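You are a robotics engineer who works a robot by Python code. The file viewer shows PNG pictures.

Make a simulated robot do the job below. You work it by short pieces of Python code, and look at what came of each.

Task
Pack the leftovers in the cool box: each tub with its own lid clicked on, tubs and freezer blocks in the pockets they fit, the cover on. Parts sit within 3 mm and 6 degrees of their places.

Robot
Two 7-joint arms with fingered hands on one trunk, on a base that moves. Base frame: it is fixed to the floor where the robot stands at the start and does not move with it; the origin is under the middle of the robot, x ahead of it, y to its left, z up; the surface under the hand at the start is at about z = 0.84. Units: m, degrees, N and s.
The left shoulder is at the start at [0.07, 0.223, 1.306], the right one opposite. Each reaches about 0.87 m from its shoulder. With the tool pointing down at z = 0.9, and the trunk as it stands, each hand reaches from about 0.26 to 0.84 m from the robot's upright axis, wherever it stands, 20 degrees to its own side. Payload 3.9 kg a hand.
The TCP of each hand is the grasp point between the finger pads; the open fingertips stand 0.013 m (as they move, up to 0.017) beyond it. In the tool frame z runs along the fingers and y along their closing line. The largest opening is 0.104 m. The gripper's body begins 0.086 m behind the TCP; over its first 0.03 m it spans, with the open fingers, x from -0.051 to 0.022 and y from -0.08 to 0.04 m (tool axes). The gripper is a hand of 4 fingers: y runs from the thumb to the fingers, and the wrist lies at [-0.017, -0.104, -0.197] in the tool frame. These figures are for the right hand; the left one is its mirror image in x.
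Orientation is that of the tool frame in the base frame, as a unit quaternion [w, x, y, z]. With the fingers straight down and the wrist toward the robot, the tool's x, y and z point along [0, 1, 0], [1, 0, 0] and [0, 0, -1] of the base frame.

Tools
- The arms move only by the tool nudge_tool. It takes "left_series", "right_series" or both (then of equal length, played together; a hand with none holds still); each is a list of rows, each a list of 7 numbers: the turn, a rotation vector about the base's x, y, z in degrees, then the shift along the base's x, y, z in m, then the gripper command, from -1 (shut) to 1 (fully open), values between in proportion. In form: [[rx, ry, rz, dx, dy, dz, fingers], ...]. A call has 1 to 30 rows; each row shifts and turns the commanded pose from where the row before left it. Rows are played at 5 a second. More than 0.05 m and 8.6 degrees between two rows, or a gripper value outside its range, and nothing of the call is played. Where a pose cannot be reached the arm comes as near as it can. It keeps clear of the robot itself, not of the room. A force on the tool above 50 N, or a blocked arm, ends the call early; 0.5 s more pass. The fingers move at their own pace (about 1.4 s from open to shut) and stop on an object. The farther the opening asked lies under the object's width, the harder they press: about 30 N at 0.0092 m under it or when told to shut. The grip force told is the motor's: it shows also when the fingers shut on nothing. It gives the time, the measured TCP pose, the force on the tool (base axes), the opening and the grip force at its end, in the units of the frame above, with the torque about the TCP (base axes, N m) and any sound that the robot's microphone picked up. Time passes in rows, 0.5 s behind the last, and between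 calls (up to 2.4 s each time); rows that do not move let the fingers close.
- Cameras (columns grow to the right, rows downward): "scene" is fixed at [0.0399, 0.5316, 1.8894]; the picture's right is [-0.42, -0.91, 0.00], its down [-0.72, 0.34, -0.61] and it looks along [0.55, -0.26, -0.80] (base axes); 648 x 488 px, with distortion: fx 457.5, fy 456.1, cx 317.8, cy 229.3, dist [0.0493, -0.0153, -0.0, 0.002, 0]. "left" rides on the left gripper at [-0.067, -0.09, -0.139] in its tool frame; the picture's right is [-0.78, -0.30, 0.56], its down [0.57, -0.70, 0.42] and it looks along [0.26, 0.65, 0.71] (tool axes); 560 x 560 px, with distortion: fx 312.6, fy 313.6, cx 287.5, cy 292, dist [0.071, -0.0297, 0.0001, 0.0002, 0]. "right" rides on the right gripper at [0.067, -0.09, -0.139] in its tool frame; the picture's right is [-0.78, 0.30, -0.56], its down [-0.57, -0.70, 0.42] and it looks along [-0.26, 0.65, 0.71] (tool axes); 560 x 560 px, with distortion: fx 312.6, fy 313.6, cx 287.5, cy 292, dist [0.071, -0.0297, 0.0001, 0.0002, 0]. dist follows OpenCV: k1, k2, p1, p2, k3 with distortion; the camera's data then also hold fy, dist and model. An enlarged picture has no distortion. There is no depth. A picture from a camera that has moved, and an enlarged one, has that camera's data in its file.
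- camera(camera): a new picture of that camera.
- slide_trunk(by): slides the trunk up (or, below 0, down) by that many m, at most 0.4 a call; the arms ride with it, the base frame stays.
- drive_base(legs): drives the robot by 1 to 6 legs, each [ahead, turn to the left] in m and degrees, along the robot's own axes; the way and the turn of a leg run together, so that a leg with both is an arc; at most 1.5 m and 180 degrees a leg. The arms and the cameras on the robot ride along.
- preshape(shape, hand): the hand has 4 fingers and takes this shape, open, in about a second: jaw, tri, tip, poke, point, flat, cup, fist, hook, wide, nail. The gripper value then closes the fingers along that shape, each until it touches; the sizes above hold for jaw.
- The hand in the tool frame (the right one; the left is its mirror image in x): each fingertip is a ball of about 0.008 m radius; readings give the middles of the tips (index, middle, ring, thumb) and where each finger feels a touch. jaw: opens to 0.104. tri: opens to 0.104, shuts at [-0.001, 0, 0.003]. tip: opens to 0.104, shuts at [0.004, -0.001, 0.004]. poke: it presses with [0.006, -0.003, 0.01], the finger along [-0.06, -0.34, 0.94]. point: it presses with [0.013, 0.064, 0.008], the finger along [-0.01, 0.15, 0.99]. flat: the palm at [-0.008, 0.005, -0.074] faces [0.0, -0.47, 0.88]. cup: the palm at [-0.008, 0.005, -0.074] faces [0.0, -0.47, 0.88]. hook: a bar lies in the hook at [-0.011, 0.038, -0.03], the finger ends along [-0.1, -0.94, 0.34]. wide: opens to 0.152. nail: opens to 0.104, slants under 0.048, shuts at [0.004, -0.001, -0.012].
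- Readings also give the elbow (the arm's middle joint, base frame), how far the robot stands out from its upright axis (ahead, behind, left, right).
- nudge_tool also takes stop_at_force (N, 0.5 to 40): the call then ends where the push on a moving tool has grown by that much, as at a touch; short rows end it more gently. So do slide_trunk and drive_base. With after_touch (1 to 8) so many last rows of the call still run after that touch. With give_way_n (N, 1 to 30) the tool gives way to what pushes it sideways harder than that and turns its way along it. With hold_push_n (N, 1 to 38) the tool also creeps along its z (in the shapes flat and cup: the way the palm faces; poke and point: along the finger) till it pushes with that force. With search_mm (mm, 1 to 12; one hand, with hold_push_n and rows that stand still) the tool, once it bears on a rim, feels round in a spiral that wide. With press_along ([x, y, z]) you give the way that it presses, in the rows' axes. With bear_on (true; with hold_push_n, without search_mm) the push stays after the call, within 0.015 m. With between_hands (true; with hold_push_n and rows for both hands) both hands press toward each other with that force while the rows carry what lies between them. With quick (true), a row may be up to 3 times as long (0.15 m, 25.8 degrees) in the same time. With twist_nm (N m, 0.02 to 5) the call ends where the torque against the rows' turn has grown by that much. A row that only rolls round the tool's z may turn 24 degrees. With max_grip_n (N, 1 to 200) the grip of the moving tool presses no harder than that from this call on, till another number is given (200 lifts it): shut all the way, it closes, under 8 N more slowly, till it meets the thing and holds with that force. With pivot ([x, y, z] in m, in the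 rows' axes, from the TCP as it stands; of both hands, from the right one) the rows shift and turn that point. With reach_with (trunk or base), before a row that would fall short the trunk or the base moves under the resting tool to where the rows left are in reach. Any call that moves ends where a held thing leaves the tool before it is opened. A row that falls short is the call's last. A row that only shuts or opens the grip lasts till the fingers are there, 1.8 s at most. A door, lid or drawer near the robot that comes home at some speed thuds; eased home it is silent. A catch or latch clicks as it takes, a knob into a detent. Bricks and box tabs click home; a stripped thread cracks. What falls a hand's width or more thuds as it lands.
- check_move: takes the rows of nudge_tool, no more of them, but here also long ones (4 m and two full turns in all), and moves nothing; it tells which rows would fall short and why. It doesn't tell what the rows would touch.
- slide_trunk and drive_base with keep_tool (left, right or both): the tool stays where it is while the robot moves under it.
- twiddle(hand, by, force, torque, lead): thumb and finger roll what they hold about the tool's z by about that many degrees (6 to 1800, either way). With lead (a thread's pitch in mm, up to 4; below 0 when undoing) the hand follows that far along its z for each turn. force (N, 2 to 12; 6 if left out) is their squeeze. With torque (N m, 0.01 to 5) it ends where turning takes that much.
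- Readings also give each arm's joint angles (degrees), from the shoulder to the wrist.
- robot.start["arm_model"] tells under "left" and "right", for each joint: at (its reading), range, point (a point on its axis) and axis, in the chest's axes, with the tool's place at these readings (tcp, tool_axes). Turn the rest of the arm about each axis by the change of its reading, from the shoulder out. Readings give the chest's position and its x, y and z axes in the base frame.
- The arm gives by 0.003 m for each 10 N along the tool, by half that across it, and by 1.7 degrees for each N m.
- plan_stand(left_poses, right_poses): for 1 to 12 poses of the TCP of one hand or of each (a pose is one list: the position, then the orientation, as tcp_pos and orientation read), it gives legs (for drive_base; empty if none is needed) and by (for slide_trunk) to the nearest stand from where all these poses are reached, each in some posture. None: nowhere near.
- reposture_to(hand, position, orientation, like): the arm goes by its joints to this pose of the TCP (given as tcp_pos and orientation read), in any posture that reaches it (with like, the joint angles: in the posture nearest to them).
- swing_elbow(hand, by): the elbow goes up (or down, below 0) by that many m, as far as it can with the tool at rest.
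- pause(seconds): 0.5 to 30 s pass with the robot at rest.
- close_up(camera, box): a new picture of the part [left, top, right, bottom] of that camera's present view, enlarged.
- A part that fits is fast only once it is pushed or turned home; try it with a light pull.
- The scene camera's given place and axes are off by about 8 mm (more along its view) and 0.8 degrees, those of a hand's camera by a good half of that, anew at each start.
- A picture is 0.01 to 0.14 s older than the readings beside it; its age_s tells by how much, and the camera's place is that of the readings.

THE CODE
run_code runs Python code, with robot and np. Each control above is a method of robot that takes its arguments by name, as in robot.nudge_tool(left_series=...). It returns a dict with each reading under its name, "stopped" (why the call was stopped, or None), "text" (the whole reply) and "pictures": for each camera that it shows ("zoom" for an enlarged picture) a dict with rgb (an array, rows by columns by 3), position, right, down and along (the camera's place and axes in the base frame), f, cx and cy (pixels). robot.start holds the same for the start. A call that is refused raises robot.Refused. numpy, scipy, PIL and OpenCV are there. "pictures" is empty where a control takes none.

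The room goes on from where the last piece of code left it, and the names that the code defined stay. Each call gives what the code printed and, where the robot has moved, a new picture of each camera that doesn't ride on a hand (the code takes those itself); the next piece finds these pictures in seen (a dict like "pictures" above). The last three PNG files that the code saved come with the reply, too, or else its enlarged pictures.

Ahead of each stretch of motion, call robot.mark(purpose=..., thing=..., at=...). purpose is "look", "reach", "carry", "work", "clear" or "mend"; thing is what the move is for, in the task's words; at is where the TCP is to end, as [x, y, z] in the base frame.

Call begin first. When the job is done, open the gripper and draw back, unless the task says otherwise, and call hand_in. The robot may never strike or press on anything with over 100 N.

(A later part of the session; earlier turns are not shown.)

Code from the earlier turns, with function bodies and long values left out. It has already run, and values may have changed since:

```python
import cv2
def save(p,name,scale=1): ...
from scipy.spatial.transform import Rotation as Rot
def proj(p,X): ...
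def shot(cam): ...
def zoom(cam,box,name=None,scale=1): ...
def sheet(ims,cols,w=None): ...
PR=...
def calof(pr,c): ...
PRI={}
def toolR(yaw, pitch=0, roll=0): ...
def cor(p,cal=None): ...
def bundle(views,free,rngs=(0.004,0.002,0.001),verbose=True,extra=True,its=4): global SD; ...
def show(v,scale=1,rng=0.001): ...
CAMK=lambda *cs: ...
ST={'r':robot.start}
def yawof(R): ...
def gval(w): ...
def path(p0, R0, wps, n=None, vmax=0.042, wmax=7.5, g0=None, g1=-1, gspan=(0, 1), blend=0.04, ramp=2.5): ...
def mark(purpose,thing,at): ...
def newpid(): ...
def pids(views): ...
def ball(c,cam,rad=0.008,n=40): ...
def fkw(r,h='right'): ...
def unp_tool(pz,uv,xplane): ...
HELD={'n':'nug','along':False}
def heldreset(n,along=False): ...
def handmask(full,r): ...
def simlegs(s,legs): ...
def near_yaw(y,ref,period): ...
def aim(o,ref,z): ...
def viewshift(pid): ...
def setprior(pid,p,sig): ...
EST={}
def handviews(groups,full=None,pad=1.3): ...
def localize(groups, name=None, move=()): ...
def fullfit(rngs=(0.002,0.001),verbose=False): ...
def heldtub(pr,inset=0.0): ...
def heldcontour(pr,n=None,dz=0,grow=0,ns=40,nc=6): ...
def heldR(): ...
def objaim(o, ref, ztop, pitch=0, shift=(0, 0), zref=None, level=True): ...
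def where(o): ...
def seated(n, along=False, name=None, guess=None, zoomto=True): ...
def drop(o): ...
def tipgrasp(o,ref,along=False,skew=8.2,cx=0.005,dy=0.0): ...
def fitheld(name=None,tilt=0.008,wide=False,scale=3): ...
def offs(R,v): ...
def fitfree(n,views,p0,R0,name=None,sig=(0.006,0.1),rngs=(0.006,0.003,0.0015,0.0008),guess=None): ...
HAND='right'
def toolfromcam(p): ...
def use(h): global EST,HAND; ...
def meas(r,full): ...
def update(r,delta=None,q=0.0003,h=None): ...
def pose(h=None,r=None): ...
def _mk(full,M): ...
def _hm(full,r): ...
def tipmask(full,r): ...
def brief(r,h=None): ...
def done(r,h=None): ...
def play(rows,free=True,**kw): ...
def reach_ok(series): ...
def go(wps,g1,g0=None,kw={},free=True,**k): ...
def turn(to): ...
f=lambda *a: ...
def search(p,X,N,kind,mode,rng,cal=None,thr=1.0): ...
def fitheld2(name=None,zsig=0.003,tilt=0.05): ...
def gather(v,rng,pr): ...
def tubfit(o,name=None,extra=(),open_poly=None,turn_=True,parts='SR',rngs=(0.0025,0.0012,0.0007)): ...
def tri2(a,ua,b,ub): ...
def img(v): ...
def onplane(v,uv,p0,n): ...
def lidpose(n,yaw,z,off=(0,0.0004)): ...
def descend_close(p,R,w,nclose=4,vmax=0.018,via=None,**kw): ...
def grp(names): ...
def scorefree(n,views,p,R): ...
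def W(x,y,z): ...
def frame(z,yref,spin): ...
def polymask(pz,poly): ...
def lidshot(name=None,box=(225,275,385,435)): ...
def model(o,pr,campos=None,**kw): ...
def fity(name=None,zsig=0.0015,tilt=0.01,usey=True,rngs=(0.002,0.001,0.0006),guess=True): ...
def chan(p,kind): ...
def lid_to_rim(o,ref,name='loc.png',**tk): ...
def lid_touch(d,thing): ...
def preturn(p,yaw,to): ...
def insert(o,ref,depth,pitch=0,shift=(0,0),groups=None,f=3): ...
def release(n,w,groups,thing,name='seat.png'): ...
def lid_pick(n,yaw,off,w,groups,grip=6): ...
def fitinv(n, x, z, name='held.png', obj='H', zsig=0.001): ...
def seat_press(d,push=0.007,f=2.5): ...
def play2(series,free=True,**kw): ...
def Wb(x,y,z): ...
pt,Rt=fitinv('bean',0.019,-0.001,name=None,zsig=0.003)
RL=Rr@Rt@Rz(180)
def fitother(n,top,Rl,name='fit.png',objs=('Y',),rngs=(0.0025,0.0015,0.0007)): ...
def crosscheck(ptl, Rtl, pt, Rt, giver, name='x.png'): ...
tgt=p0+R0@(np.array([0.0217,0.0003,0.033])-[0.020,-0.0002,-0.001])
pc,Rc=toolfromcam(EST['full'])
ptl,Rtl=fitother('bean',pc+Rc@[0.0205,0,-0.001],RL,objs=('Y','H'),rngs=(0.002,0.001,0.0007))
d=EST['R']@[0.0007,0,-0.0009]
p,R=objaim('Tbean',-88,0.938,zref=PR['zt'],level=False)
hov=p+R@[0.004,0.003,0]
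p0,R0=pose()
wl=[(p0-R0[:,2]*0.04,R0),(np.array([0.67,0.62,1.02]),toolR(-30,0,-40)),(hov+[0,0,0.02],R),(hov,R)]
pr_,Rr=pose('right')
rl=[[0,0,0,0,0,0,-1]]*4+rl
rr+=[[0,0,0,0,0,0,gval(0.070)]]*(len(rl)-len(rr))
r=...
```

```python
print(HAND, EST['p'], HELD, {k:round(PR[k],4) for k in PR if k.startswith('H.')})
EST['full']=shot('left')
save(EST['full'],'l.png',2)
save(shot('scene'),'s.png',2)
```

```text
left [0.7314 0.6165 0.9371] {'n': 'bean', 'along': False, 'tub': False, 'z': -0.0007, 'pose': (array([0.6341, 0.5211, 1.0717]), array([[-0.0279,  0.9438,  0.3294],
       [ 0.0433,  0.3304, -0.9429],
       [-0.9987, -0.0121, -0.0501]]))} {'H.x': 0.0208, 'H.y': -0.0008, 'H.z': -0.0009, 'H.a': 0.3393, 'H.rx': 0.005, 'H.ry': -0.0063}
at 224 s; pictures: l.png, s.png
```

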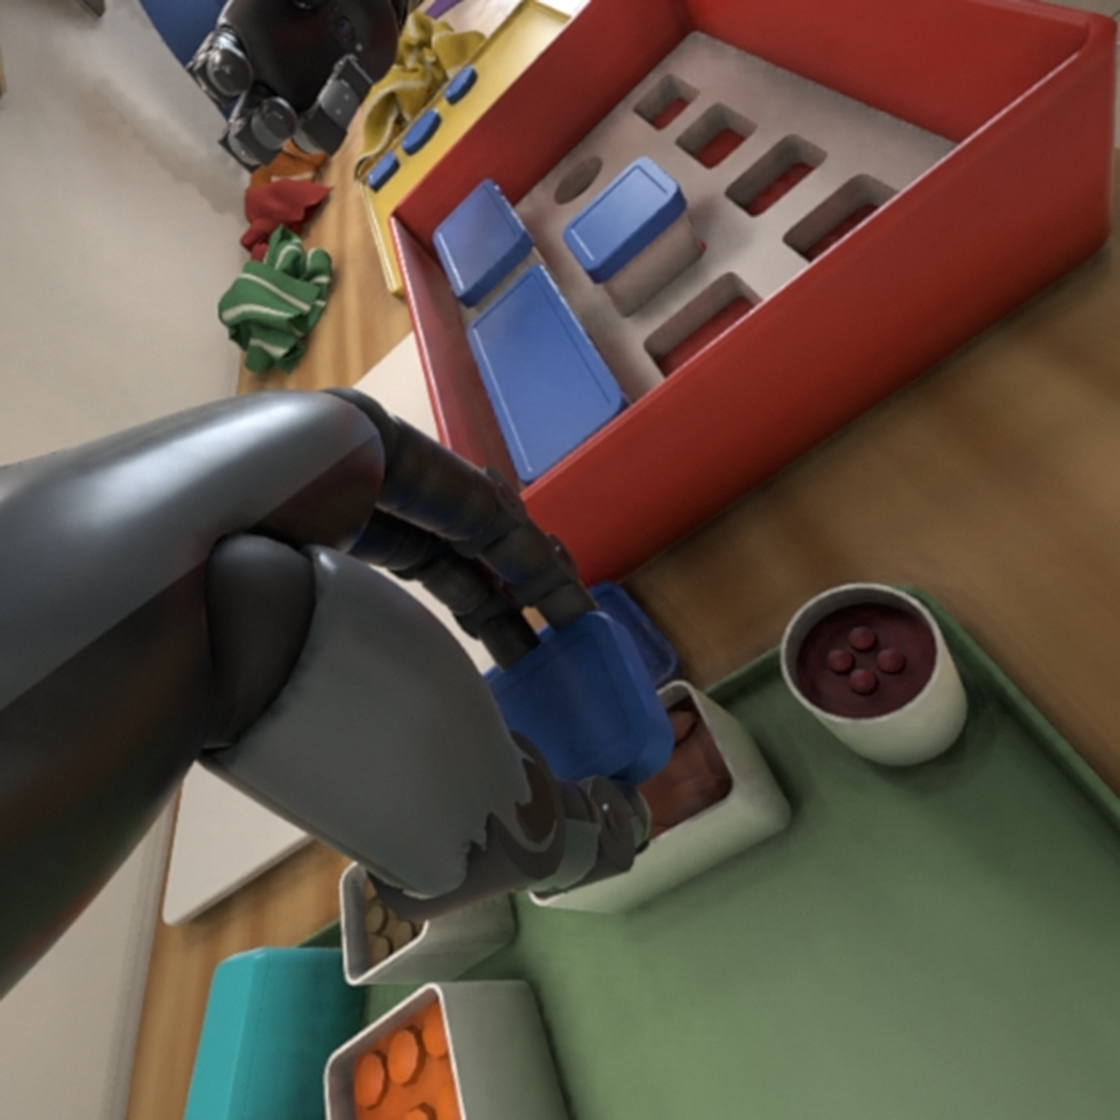

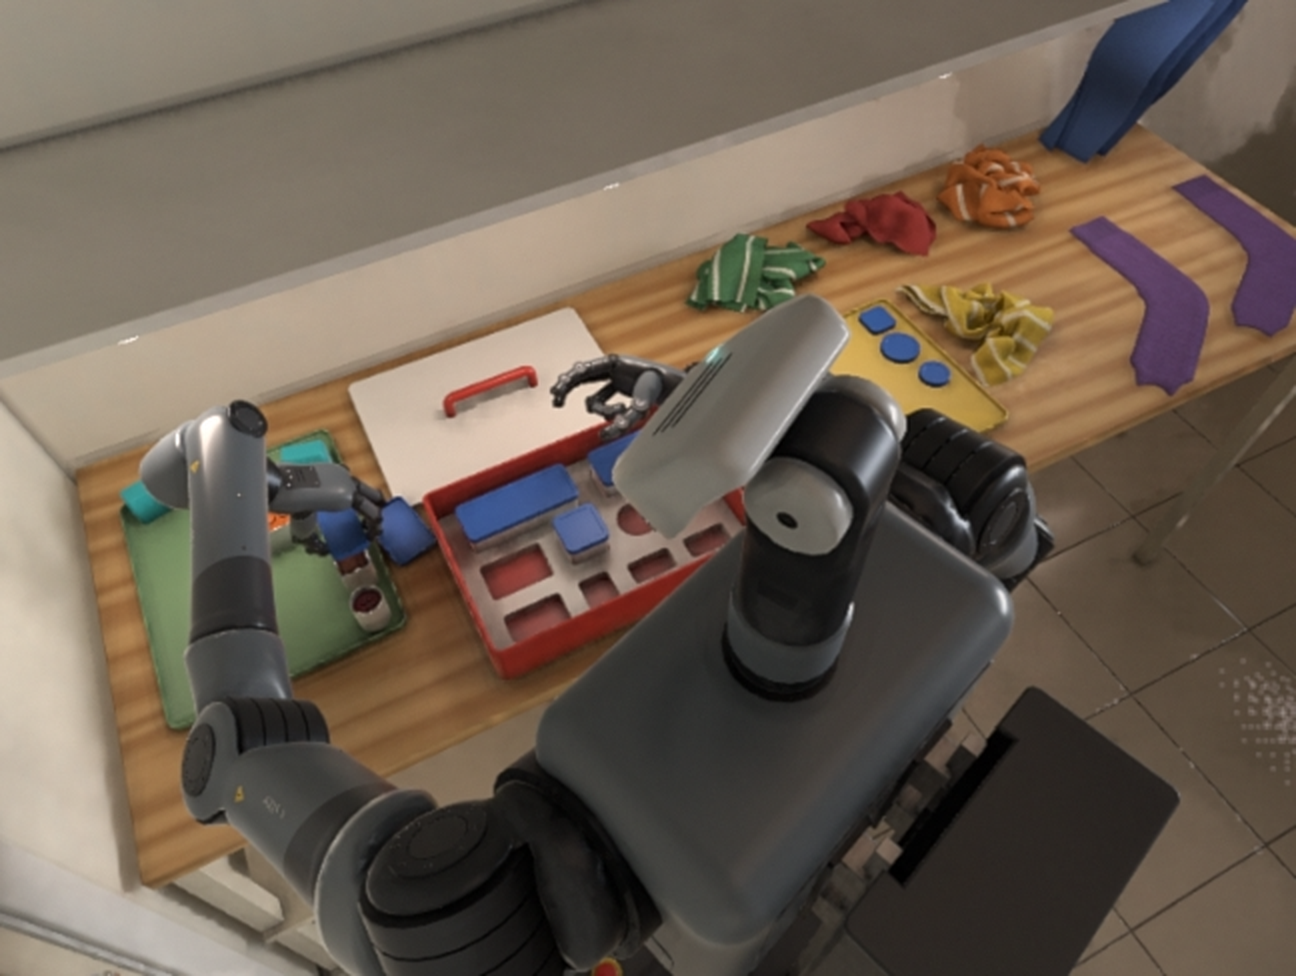

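```python
old0={k:PR[k] for k in ('Tbean.x','Tbean.y','Tbean.a')}
ex=lambda g:[c+x[1:] for x in g for c in 'SRU']
vs=handviews([ex(['Tbean']),ex(['Trs']),ex(['Toli','Tcar'])],pad=1.25); pid=vs[0]['pid']
# mask the held lid too
full=EST['full']; HELD['pose']=toolfromcam(full)
Xh=model('H',PR,cor(full)['position'])[0]; uh=proj(cor(full),Xh)
cv2.fillConvexPoly(vs[0]['mask'].M,cv2.convexHull(uh.astype(np.int32)),1)
old={k:PRI[k] for k in CAMK(pid)}
for i in range(3,6): PRI[pid+str(i)]=(old[pid+str(i)][0],0.002)
bundle(vs,CAMK(pid)+['Tbean.x','Tbean.y','Tbean.a'],rngs=(0.004,0.002,0.001,0.0007),extra=False); PRI.update(old)
print(old0,{k:(round(PR[k],4),round(SD[k],4)) for k in old0})
p=toolfromcam(full)[0]+viewshift(pid); print(p,(p-EST['p'])*1000,np.degrees(calof(PR,pid)[:3]))
save(sheet([show(v,1) for v in vs],3),'loc.png')
save(show(vs[0],2),'loc0.png')
```

```text
v49_ Rbean:46/0.04 Ubean:70/0.03 Srs:75/0.06 Rrs:54/0.04 Urs:48/0.11 Soli:34/0.11 Roli:31/0.08 Uoli:13/0.02 Scar:38/0.09 Rcar:15/0.13 Ucar:21/0.49
{'Tbean.x': 0.7462657269716232, 'Tbean.y': 0.6235, 'Tbean.a': 2.3} {'Tbean.x': (0.746, np.float64(0.0001)), 'Tbean.y': (0.6239, np.float64(0.0001)), 'Tbean.a': (2.6302, np.float64(0.2625))}
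[0.7296 0.6164 0.9368] [-1.821  -0.1159 -0.2958] [0.0474 0.0178 0.1202]
at 224 s; pictures: loc.png, loc0.png
```

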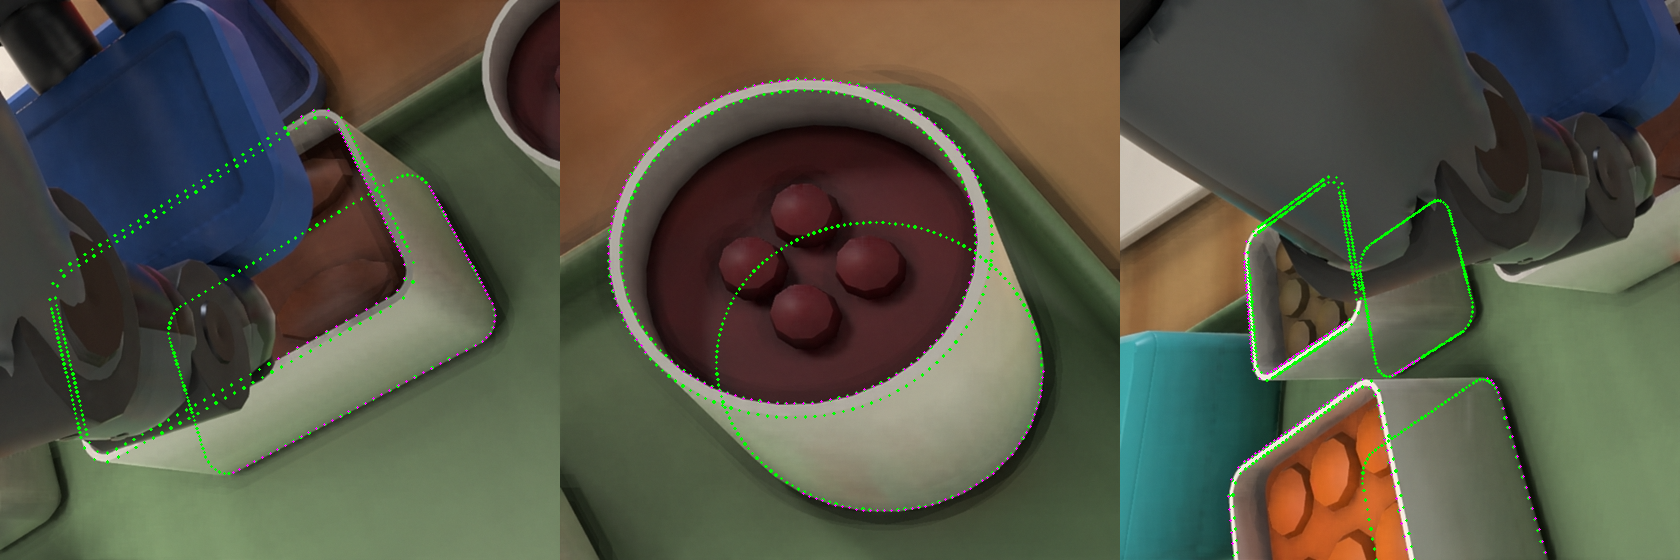

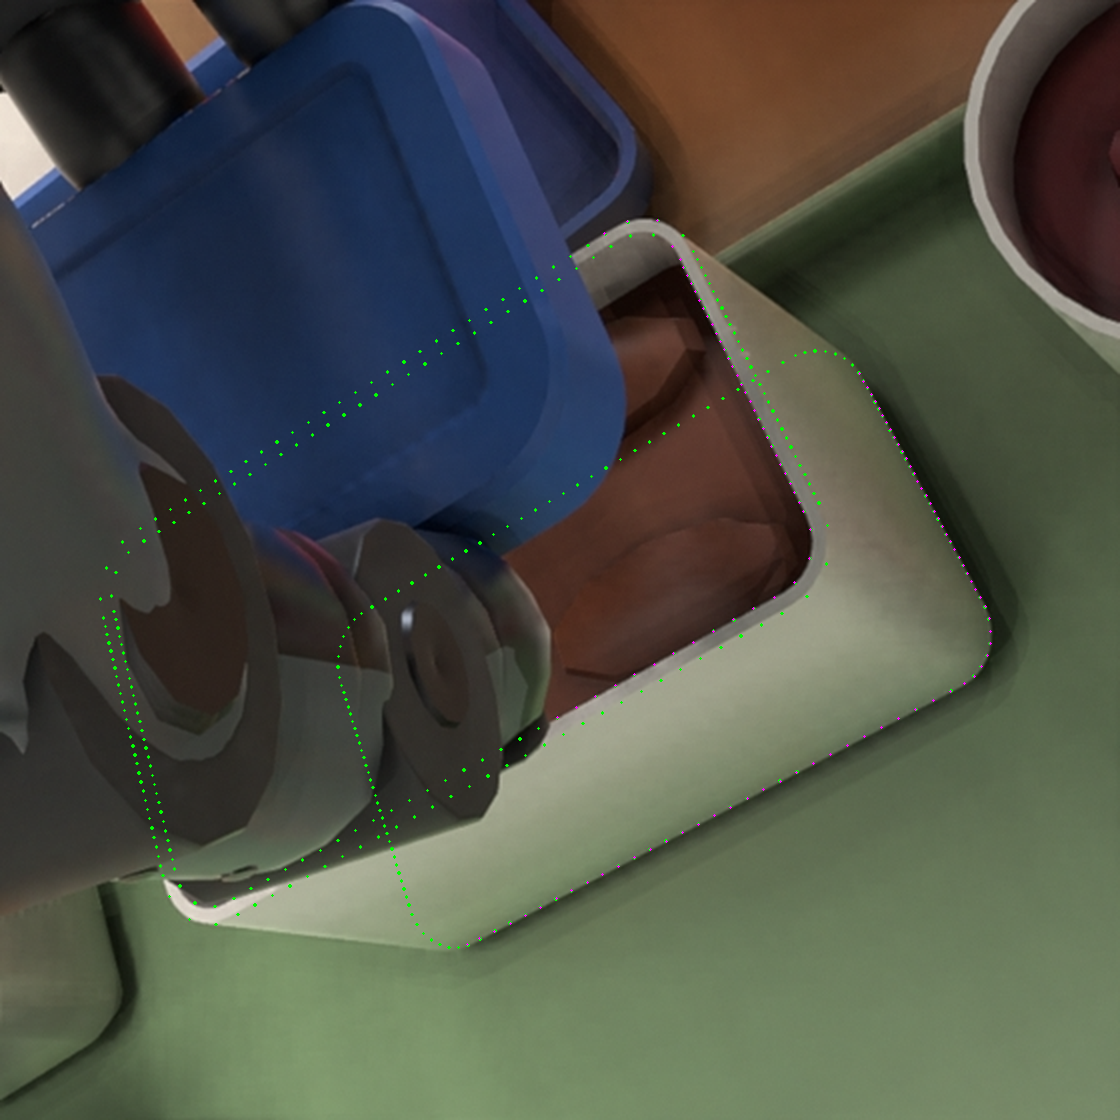

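```python
EST['p'],EST['var']=p,0.0002**2
s0={k:PR[k] for k in PR if k.startswith('H.')}
fitheld('held.png',scale=2)
s1={k:PR[k] for k in s0}; PR.update(s0)
fity('held2.png')
print(s0,s1,ST['r']['left_fingertips'],ST['r']['left_opening'])
```

```text
held (outline matched 42 mm): H.x=20.65(0.18) H.y=-0.93(0.44) H.z=-0.70(0.50) H.a=-0.09(0.60) H.rx=0.00(0.46) H.ry=-0.00(0.46)
left Y:20/0.05
tips middle y -0.85  H.x=20.98(0.29) H.y=-0.89(0.46) H.z=-0.30(0.72) H.a=-0.57(0.75) H.rx=0.06(0.55) H.ry=-0.02(0.55)
{'H.x': 0.020780668764565104, 'H.y': -0.0008075087901491611, 'H.z': -0.0009151465977164237, 'H.a': 0.339265520657418, 'H.rx': 0.005016814261379698, 'H.ry': -0.006258552061776635} {'H.x': 0.020646405078383705, 'H.y': -0.00092718487605331, 'H.z': -0.0007005009351764919, 'H.a': -0.09345225243793784, 'H.rx': 5.24926367084155e-06, 'H.ry': -1.783505779089925e-05} [[-0.0088, 0.0276, 0.0039], [0.0115, 0.0284, 0.0031], [0.0305, -0.0042, -0.0641], [0.0003, -0.0297, 0.0027]] 0.0407
at 224 s; pictures: held.png, held2.png
```

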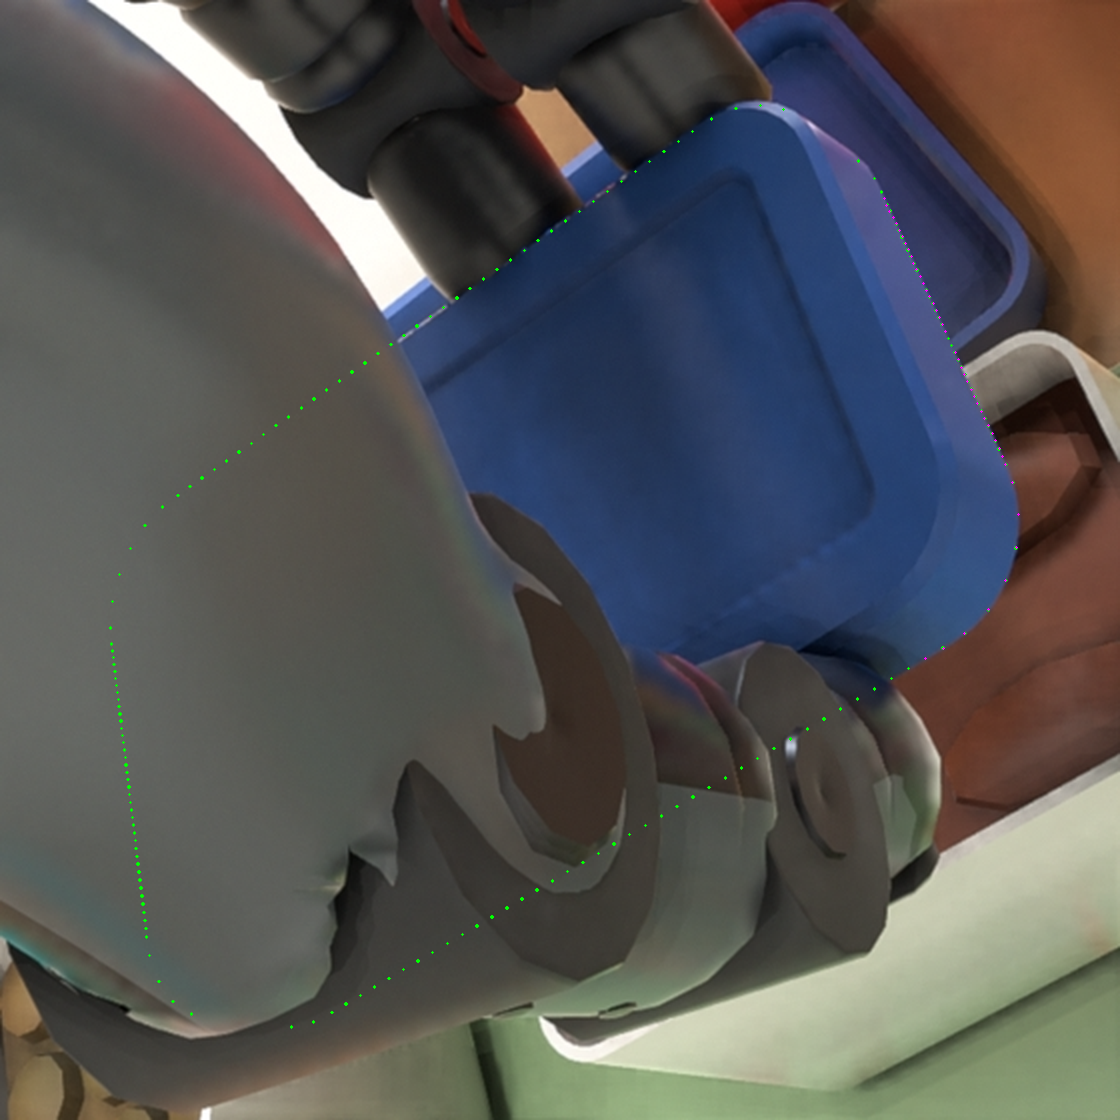

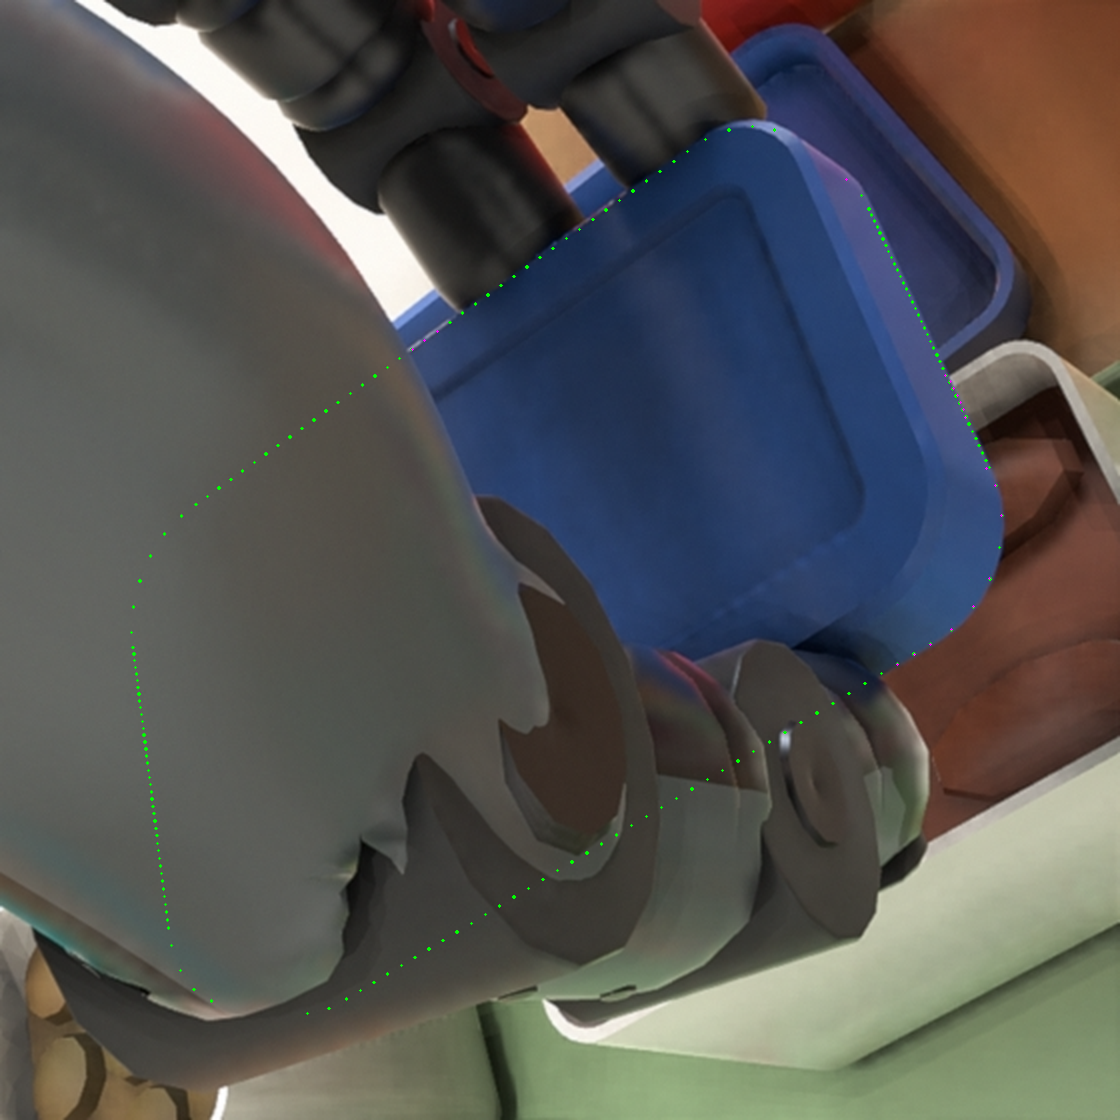

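```python
PR.update(s1); PR['H.a']=0.1
d=lid_to_rim('Tbean',-88,extra=[['Trs'],['Toli','Tcar']])
pr_=shot('right'); save(pr_,'r.png',2)
```

```text
t 225.5 stop=None left [0.7264 0.6225 0.9085] F [0.4, 0.6, 0.7] T [0.01, 0.02, -0.04] open 0.0407 grip 11.8 
  q [51.9, 19.8, -35.2, 54.1, 80.8, -83.9, -80.7] elbow [0.3919, 0.7058, 1.1585] base [0.1648, 0.3487, 19.1] chest z 1.304
   left_touch : [[-0.0089, 0.0228, 0.004], [0.0115, 0.0225, 0.0035], None, [-0.0003, -0.0245, 0.0028]]
   reading minus reckoning mm [ 0.7  0.6 -0.1]
   est [0.7256 0.6222 0.9082] yaw -87.13 [-0.0001 -0.0036 -1.    ] tips [[-0.0088, 0.0276, 0.0039], [0.0115, 0.0284, 0.0031], [0.0305, -0.0042, -0.0641], [0.0003, -0.0297, 0.0027]]
v50_ Ubean:52/0.10 Urs:52/0.06 Uoli:18/0.14 Ucar:22/0.31
localized [0.7245 0.6234 0.9091] shift mm [-1.11  1.15  0.86] rot [0.03 0.   0.02] sd [0.26 0.24 0.36] turn 0.02
held (outline matched 47 mm): H.x=20.69(0.18) H.y=-0.72(0.43) H.z=-0.70(0.50) H.a=0.19(0.56) H.rx=-0.00(0.46) H.ry=0.00(0.46)
to go mm [ 0.81 -1.21 -0.81] [ 0.2  -0.01 -0.03]
at 226 s; pictures: scene, loc.png, r.png
```

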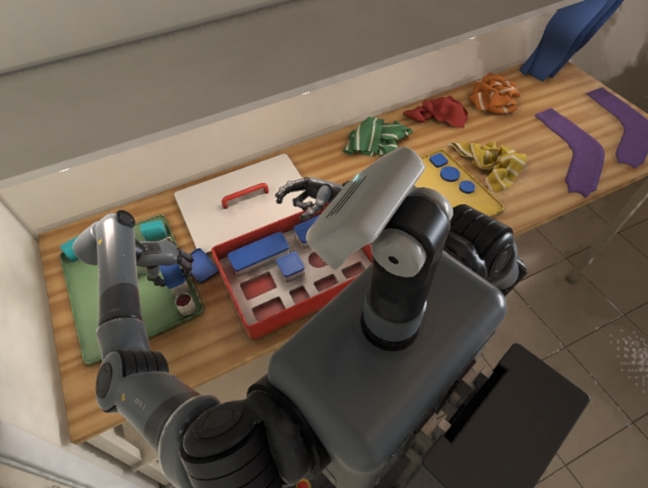

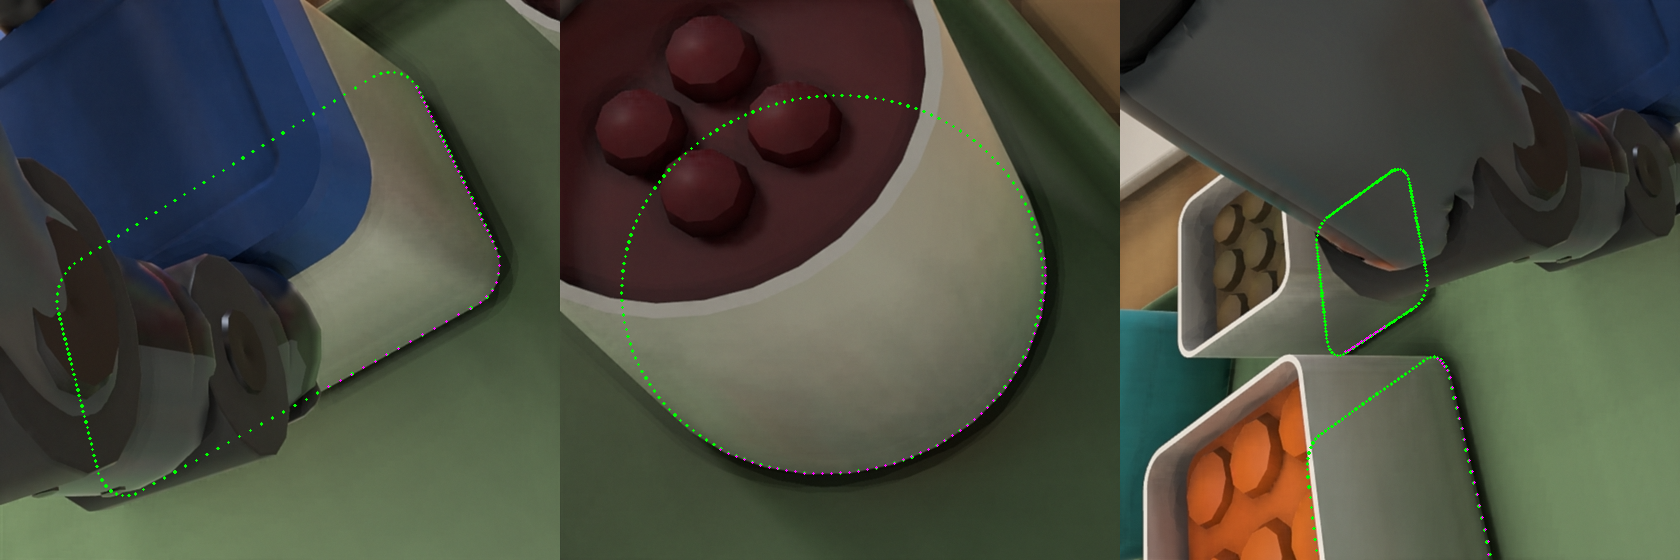

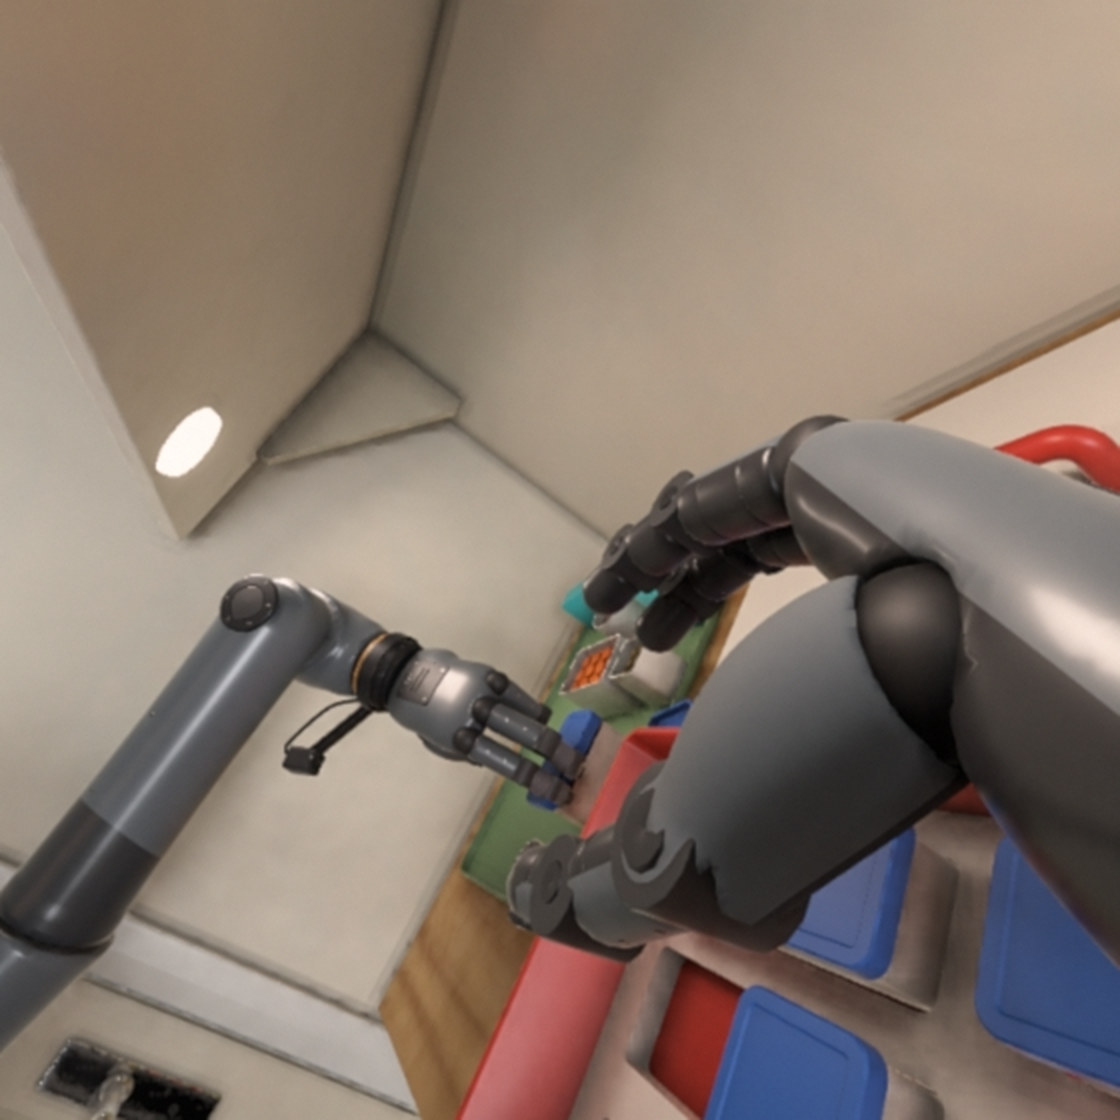

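```python
z=zoom('right',[245,335,338,428],'z.png',2)
```

```text
at 226 s; pictures: z.png
```

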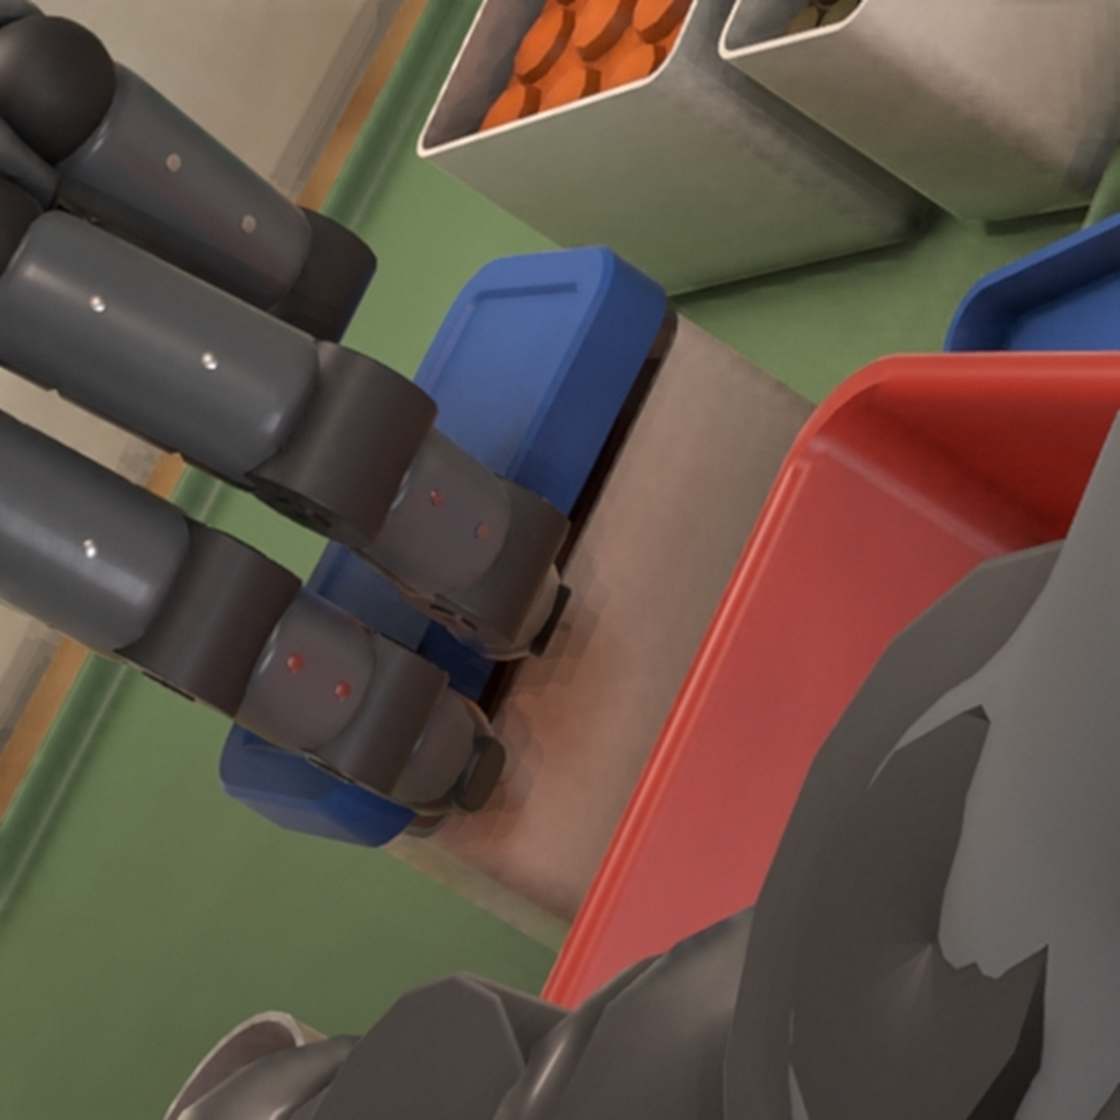

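```python
r=lid_touch(d,'lid of the bean tub')
z=zoom('right',[245,335,338,428],'z.png',2)
```

```text
t 227.7 stop=stopped in row 8 (left hand): the force on the tool changed by as much as was asked; the commanded pose now lies on the row's line, as far along as the tool got left [0.7277 0.6209 0.8969] F [0.2, 0.8, 1.6] T [-0.01, 0.01, 0.02] open 0.0407 grip 12.2 
  q [52.4, 18.6, -35.4, 51.0, 80.6, -83.0, -82.6] elbow [0.3912, 0.7019, 1.1575] base [0.1648, 0.3487, 19.1] chest z 1.3039
   left_touch : [[-0.0095, 0.0233, 0.0038], [0.0111, 0.0229, 0.0034], None, [-0.0006, -0.0238, 0.0026]]
   est [0.7276 0.6216 0.8972] yaw -87.22 [ 0.0021 -0.0017 -1.    ] tips [[-0.0088, 0.0276, 0.0039], [0.0115, 0.0284, 0.0031], [0.0305, -0.0042, -0.0641], [0.0003, -0.0297, 0.0027]]
held (outline matched 51 mm): H.x=20.72(0.18) H.y=-0.93(0.43) H.z=-0.70(0.50) H.a=-0.14(0.56) H.rx=-0.00(0.46) H.ry=0.00(0.46)
lid top [0.7482 0.6235 0.8979] None
at 228 s; pictures: scene, z.png
```

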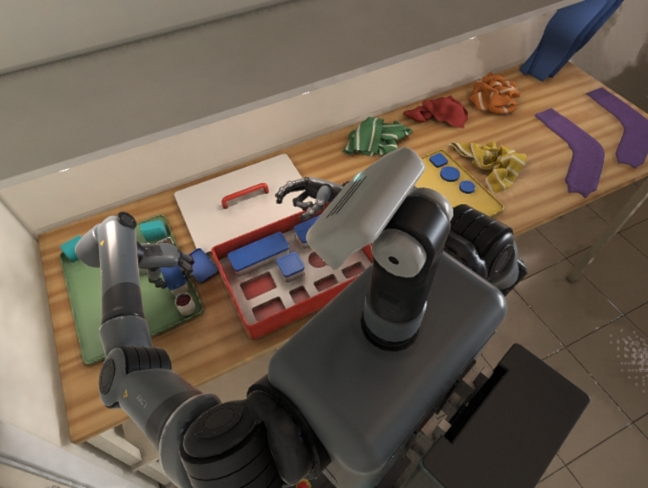

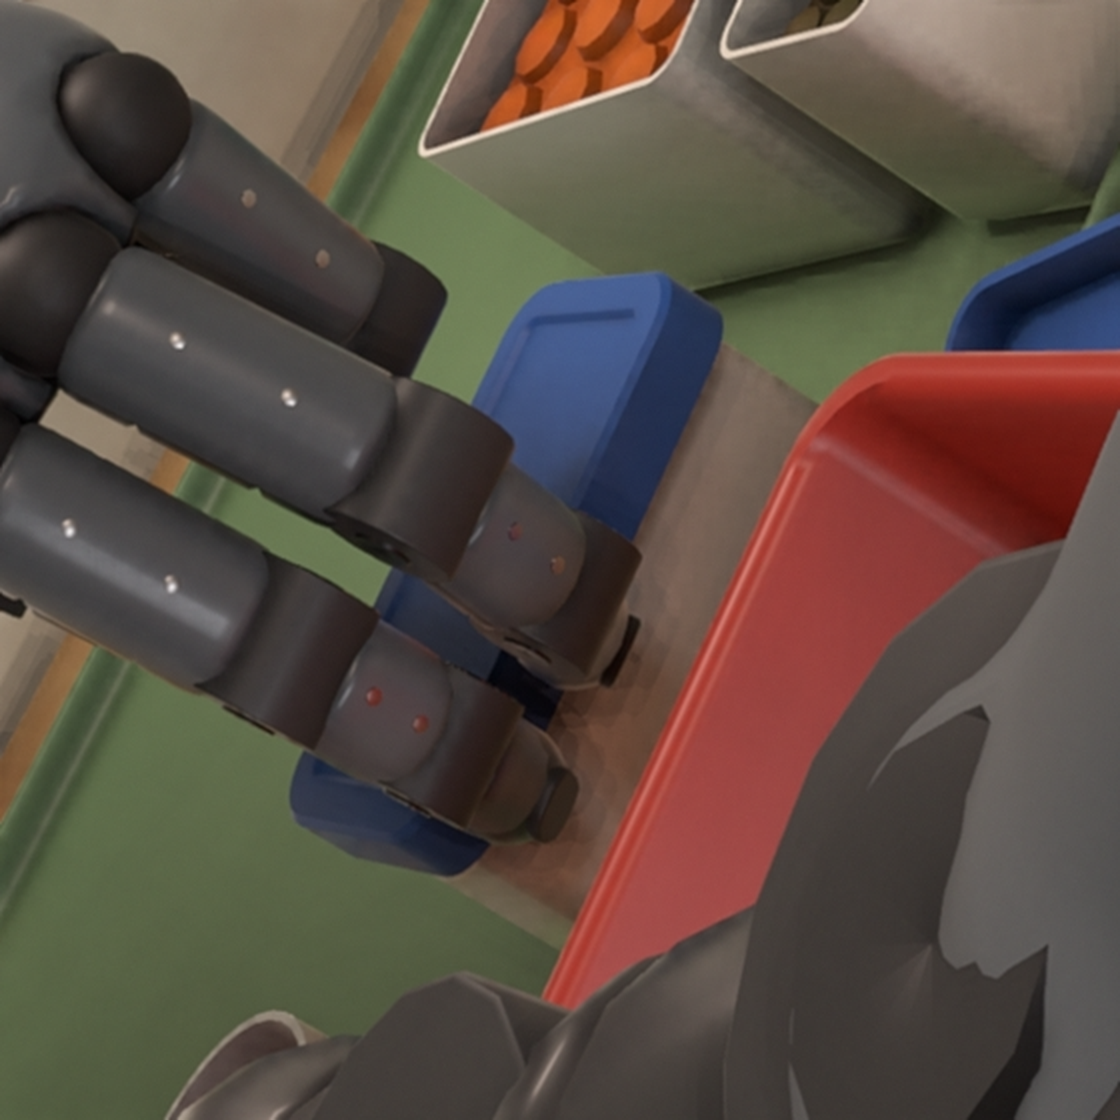

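```python
r=play([[0,0,0,0,0,0,-1]]*6,free=False,hold_push_n=19,max_grip_n=200)
print(r.get('heard'))
fitheld('held.png',scale=2)
z=zoom('right',[245,335,338,428],'z.png',2)
```

```text
t 229.0 stop=None left [0.727  0.6221 0.8935] F [-2.5, 0.9, 18.6] T [-0.01, 0.0, 0.04] open 0.036 grip 30.3 
  q [52.8, 17.9, -35.4, 49.1, 80.6, -82.4, -83.9] elbow [0.3922, 0.7004, 1.1596] base [0.1647, 0.3487, 19.1] chest z 1.3042
   left_mean force : [-0.91, 0.77, 12.78]
   left_touch : [[-0.0091, 0.0217, 0.0039], [0.011, 0.0222, 0.0029], None, [-0.0005, -0.0239, 0.0029]]
   heard : snap
   est [0.7272 0.6221 0.894 ] yaw -87.24 [ 0.0082 -0.0037 -1.    ] tips [[-0.0086, 0.0271, 0.0045], [0.0107, 0.0275, 0.0035], [0.03, -0.0034, -0.0649], [0.0009, -0.0288, 0.0029]]
snap
held (outline matched 48 mm): H.x=21.63(0.18) H.y=-0.04(0.43) H.z=-0.70(0.50) H.a=0.65(0.56) H.rx=-0.00(0.46) H.ry=-0.00(0.46)
at 229 s; pictures: scene, held.png, z.png
```

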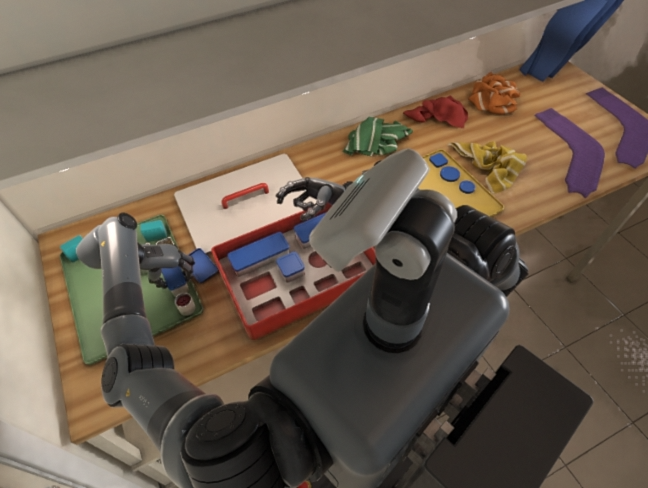

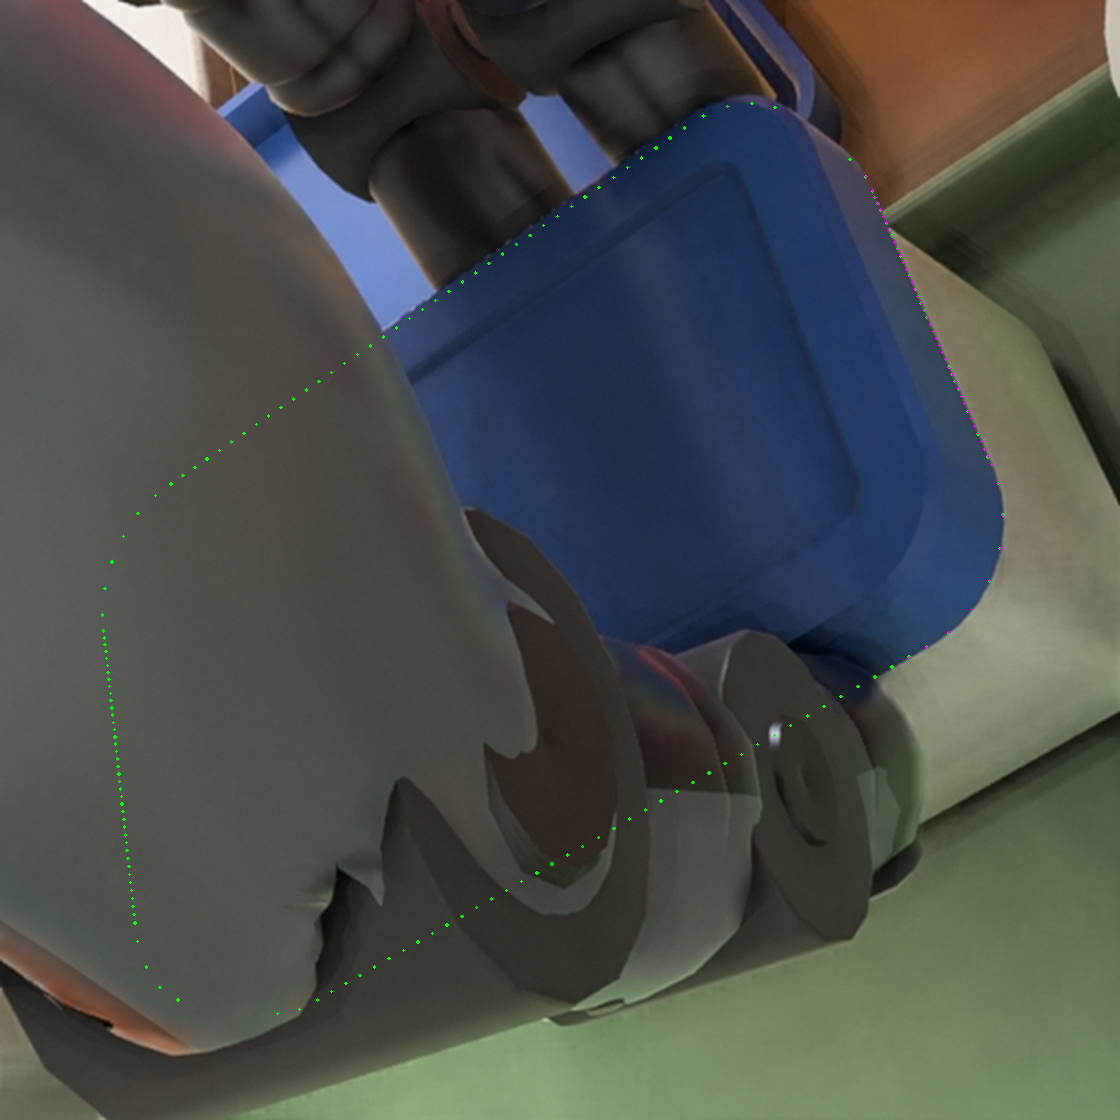

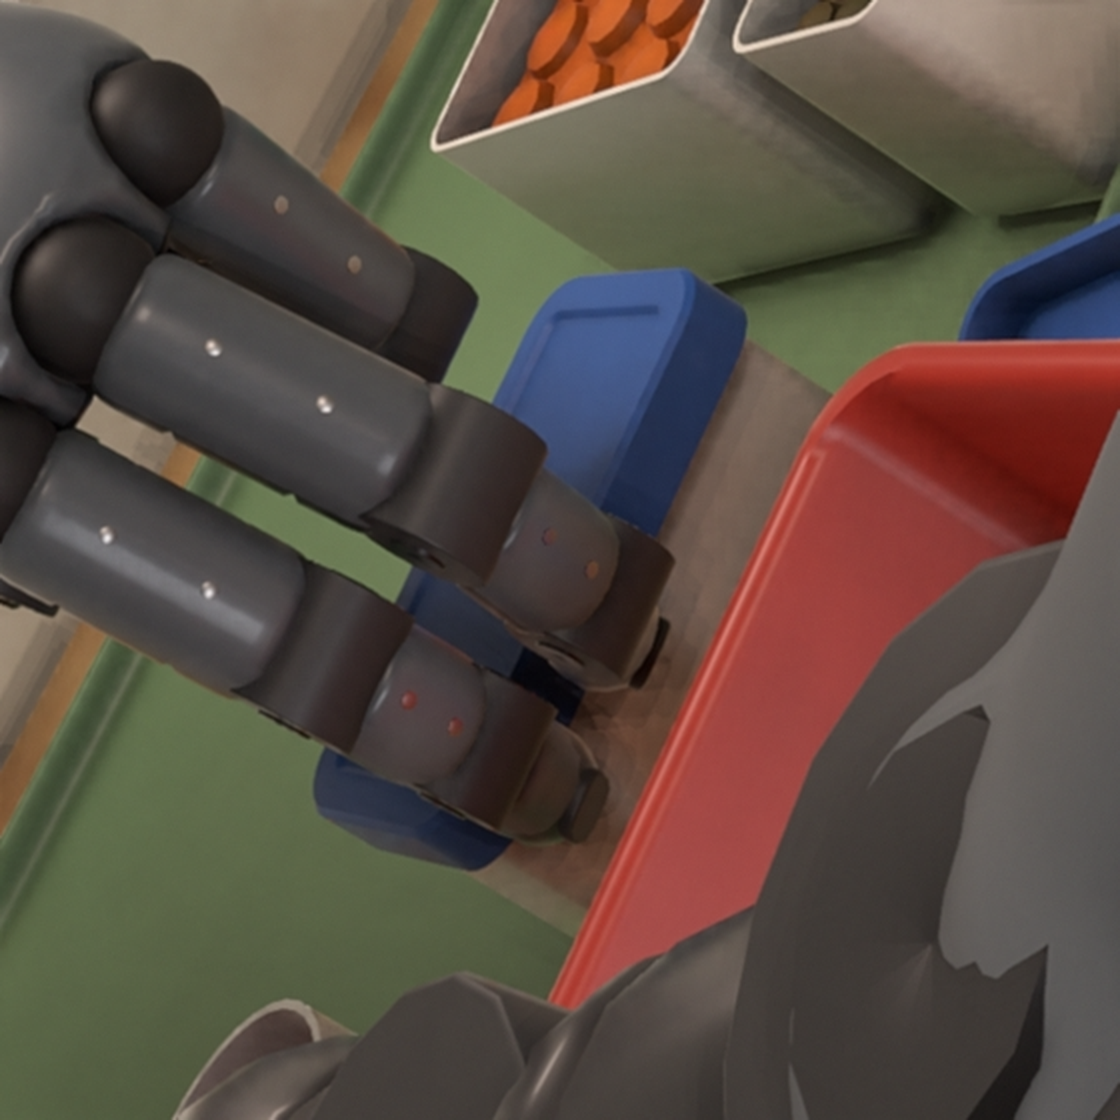

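```python
HELD.update(tub=True,z=-0.0015); PR.update({'H.x':0.0208,'H.y':-0.0007,'H.z':-0.0015,'H.a':0.2,'H.rx':0,'H.ry':0})
p,R=objaim('Pbean',1.6,0.940); print(p,yawof(R))
p0,R0=pose()
wps=[(p0+[0,0,0.045],R0),(np.r_[p0[:2]+[-0.02,-0.02],1.005],toolR(-75)),(np.r_[p[:2]+[0.012,0.012],1.008],toolR(-5)),(p+[0,0,0.03],R),(p,R)]
rows,pts=path(p0-[0,0,0.008],R0,wps,g1=-1,vmax=0.036,blend=0.03)
print(len(rows)); print(np.c_[pts,pts[:,2]-0.0535].round(3))
print(robot.check_move(left_series=rows)['text'][:600])
```

```text
[0.5687 0.4192 0.9385] 1.8088273432559105
18
[[0.727 0.622 0.886 0.832]
 [0.727 0.622 0.893 0.839]
 [0.727 0.622 0.914 0.86 ]
 [0.725 0.62  0.946 0.892]
 [0.716 0.61  0.977 0.924]
 [0.705 0.599 1.003 0.949]
 [0.693 0.582 1.005 0.952]
 [0.68  0.565 1.006 0.952]
 [0.667 0.547 1.006 0.952]
 [0.654 0.53  1.006 0.953]
 [0.641 0.512 1.007 0.953]
 [0.628 0.495 1.007 0.953]
 [0.615 0.477 1.007 0.954]
 [0.602 0.46  1.007 0.954]
 [0.589 0.442 1.008 0.954]
 [0.577 0.428 0.996 0.942]
 [0.57  0.42  0.966 0.912]
 [0.569 0.419 0.945 0.892]
 [0.569 0.419 0.938 0.885]]
every row is in reach
left fingertips at the last pose, as now bent (base frame): [[0.595, 0.411, 0.933], [0.594, 0.431, 0.933], [0.563, 0.45, 1.001], [0.539, 0.419, 0.934]]
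at 229 s; pictures: scene
```

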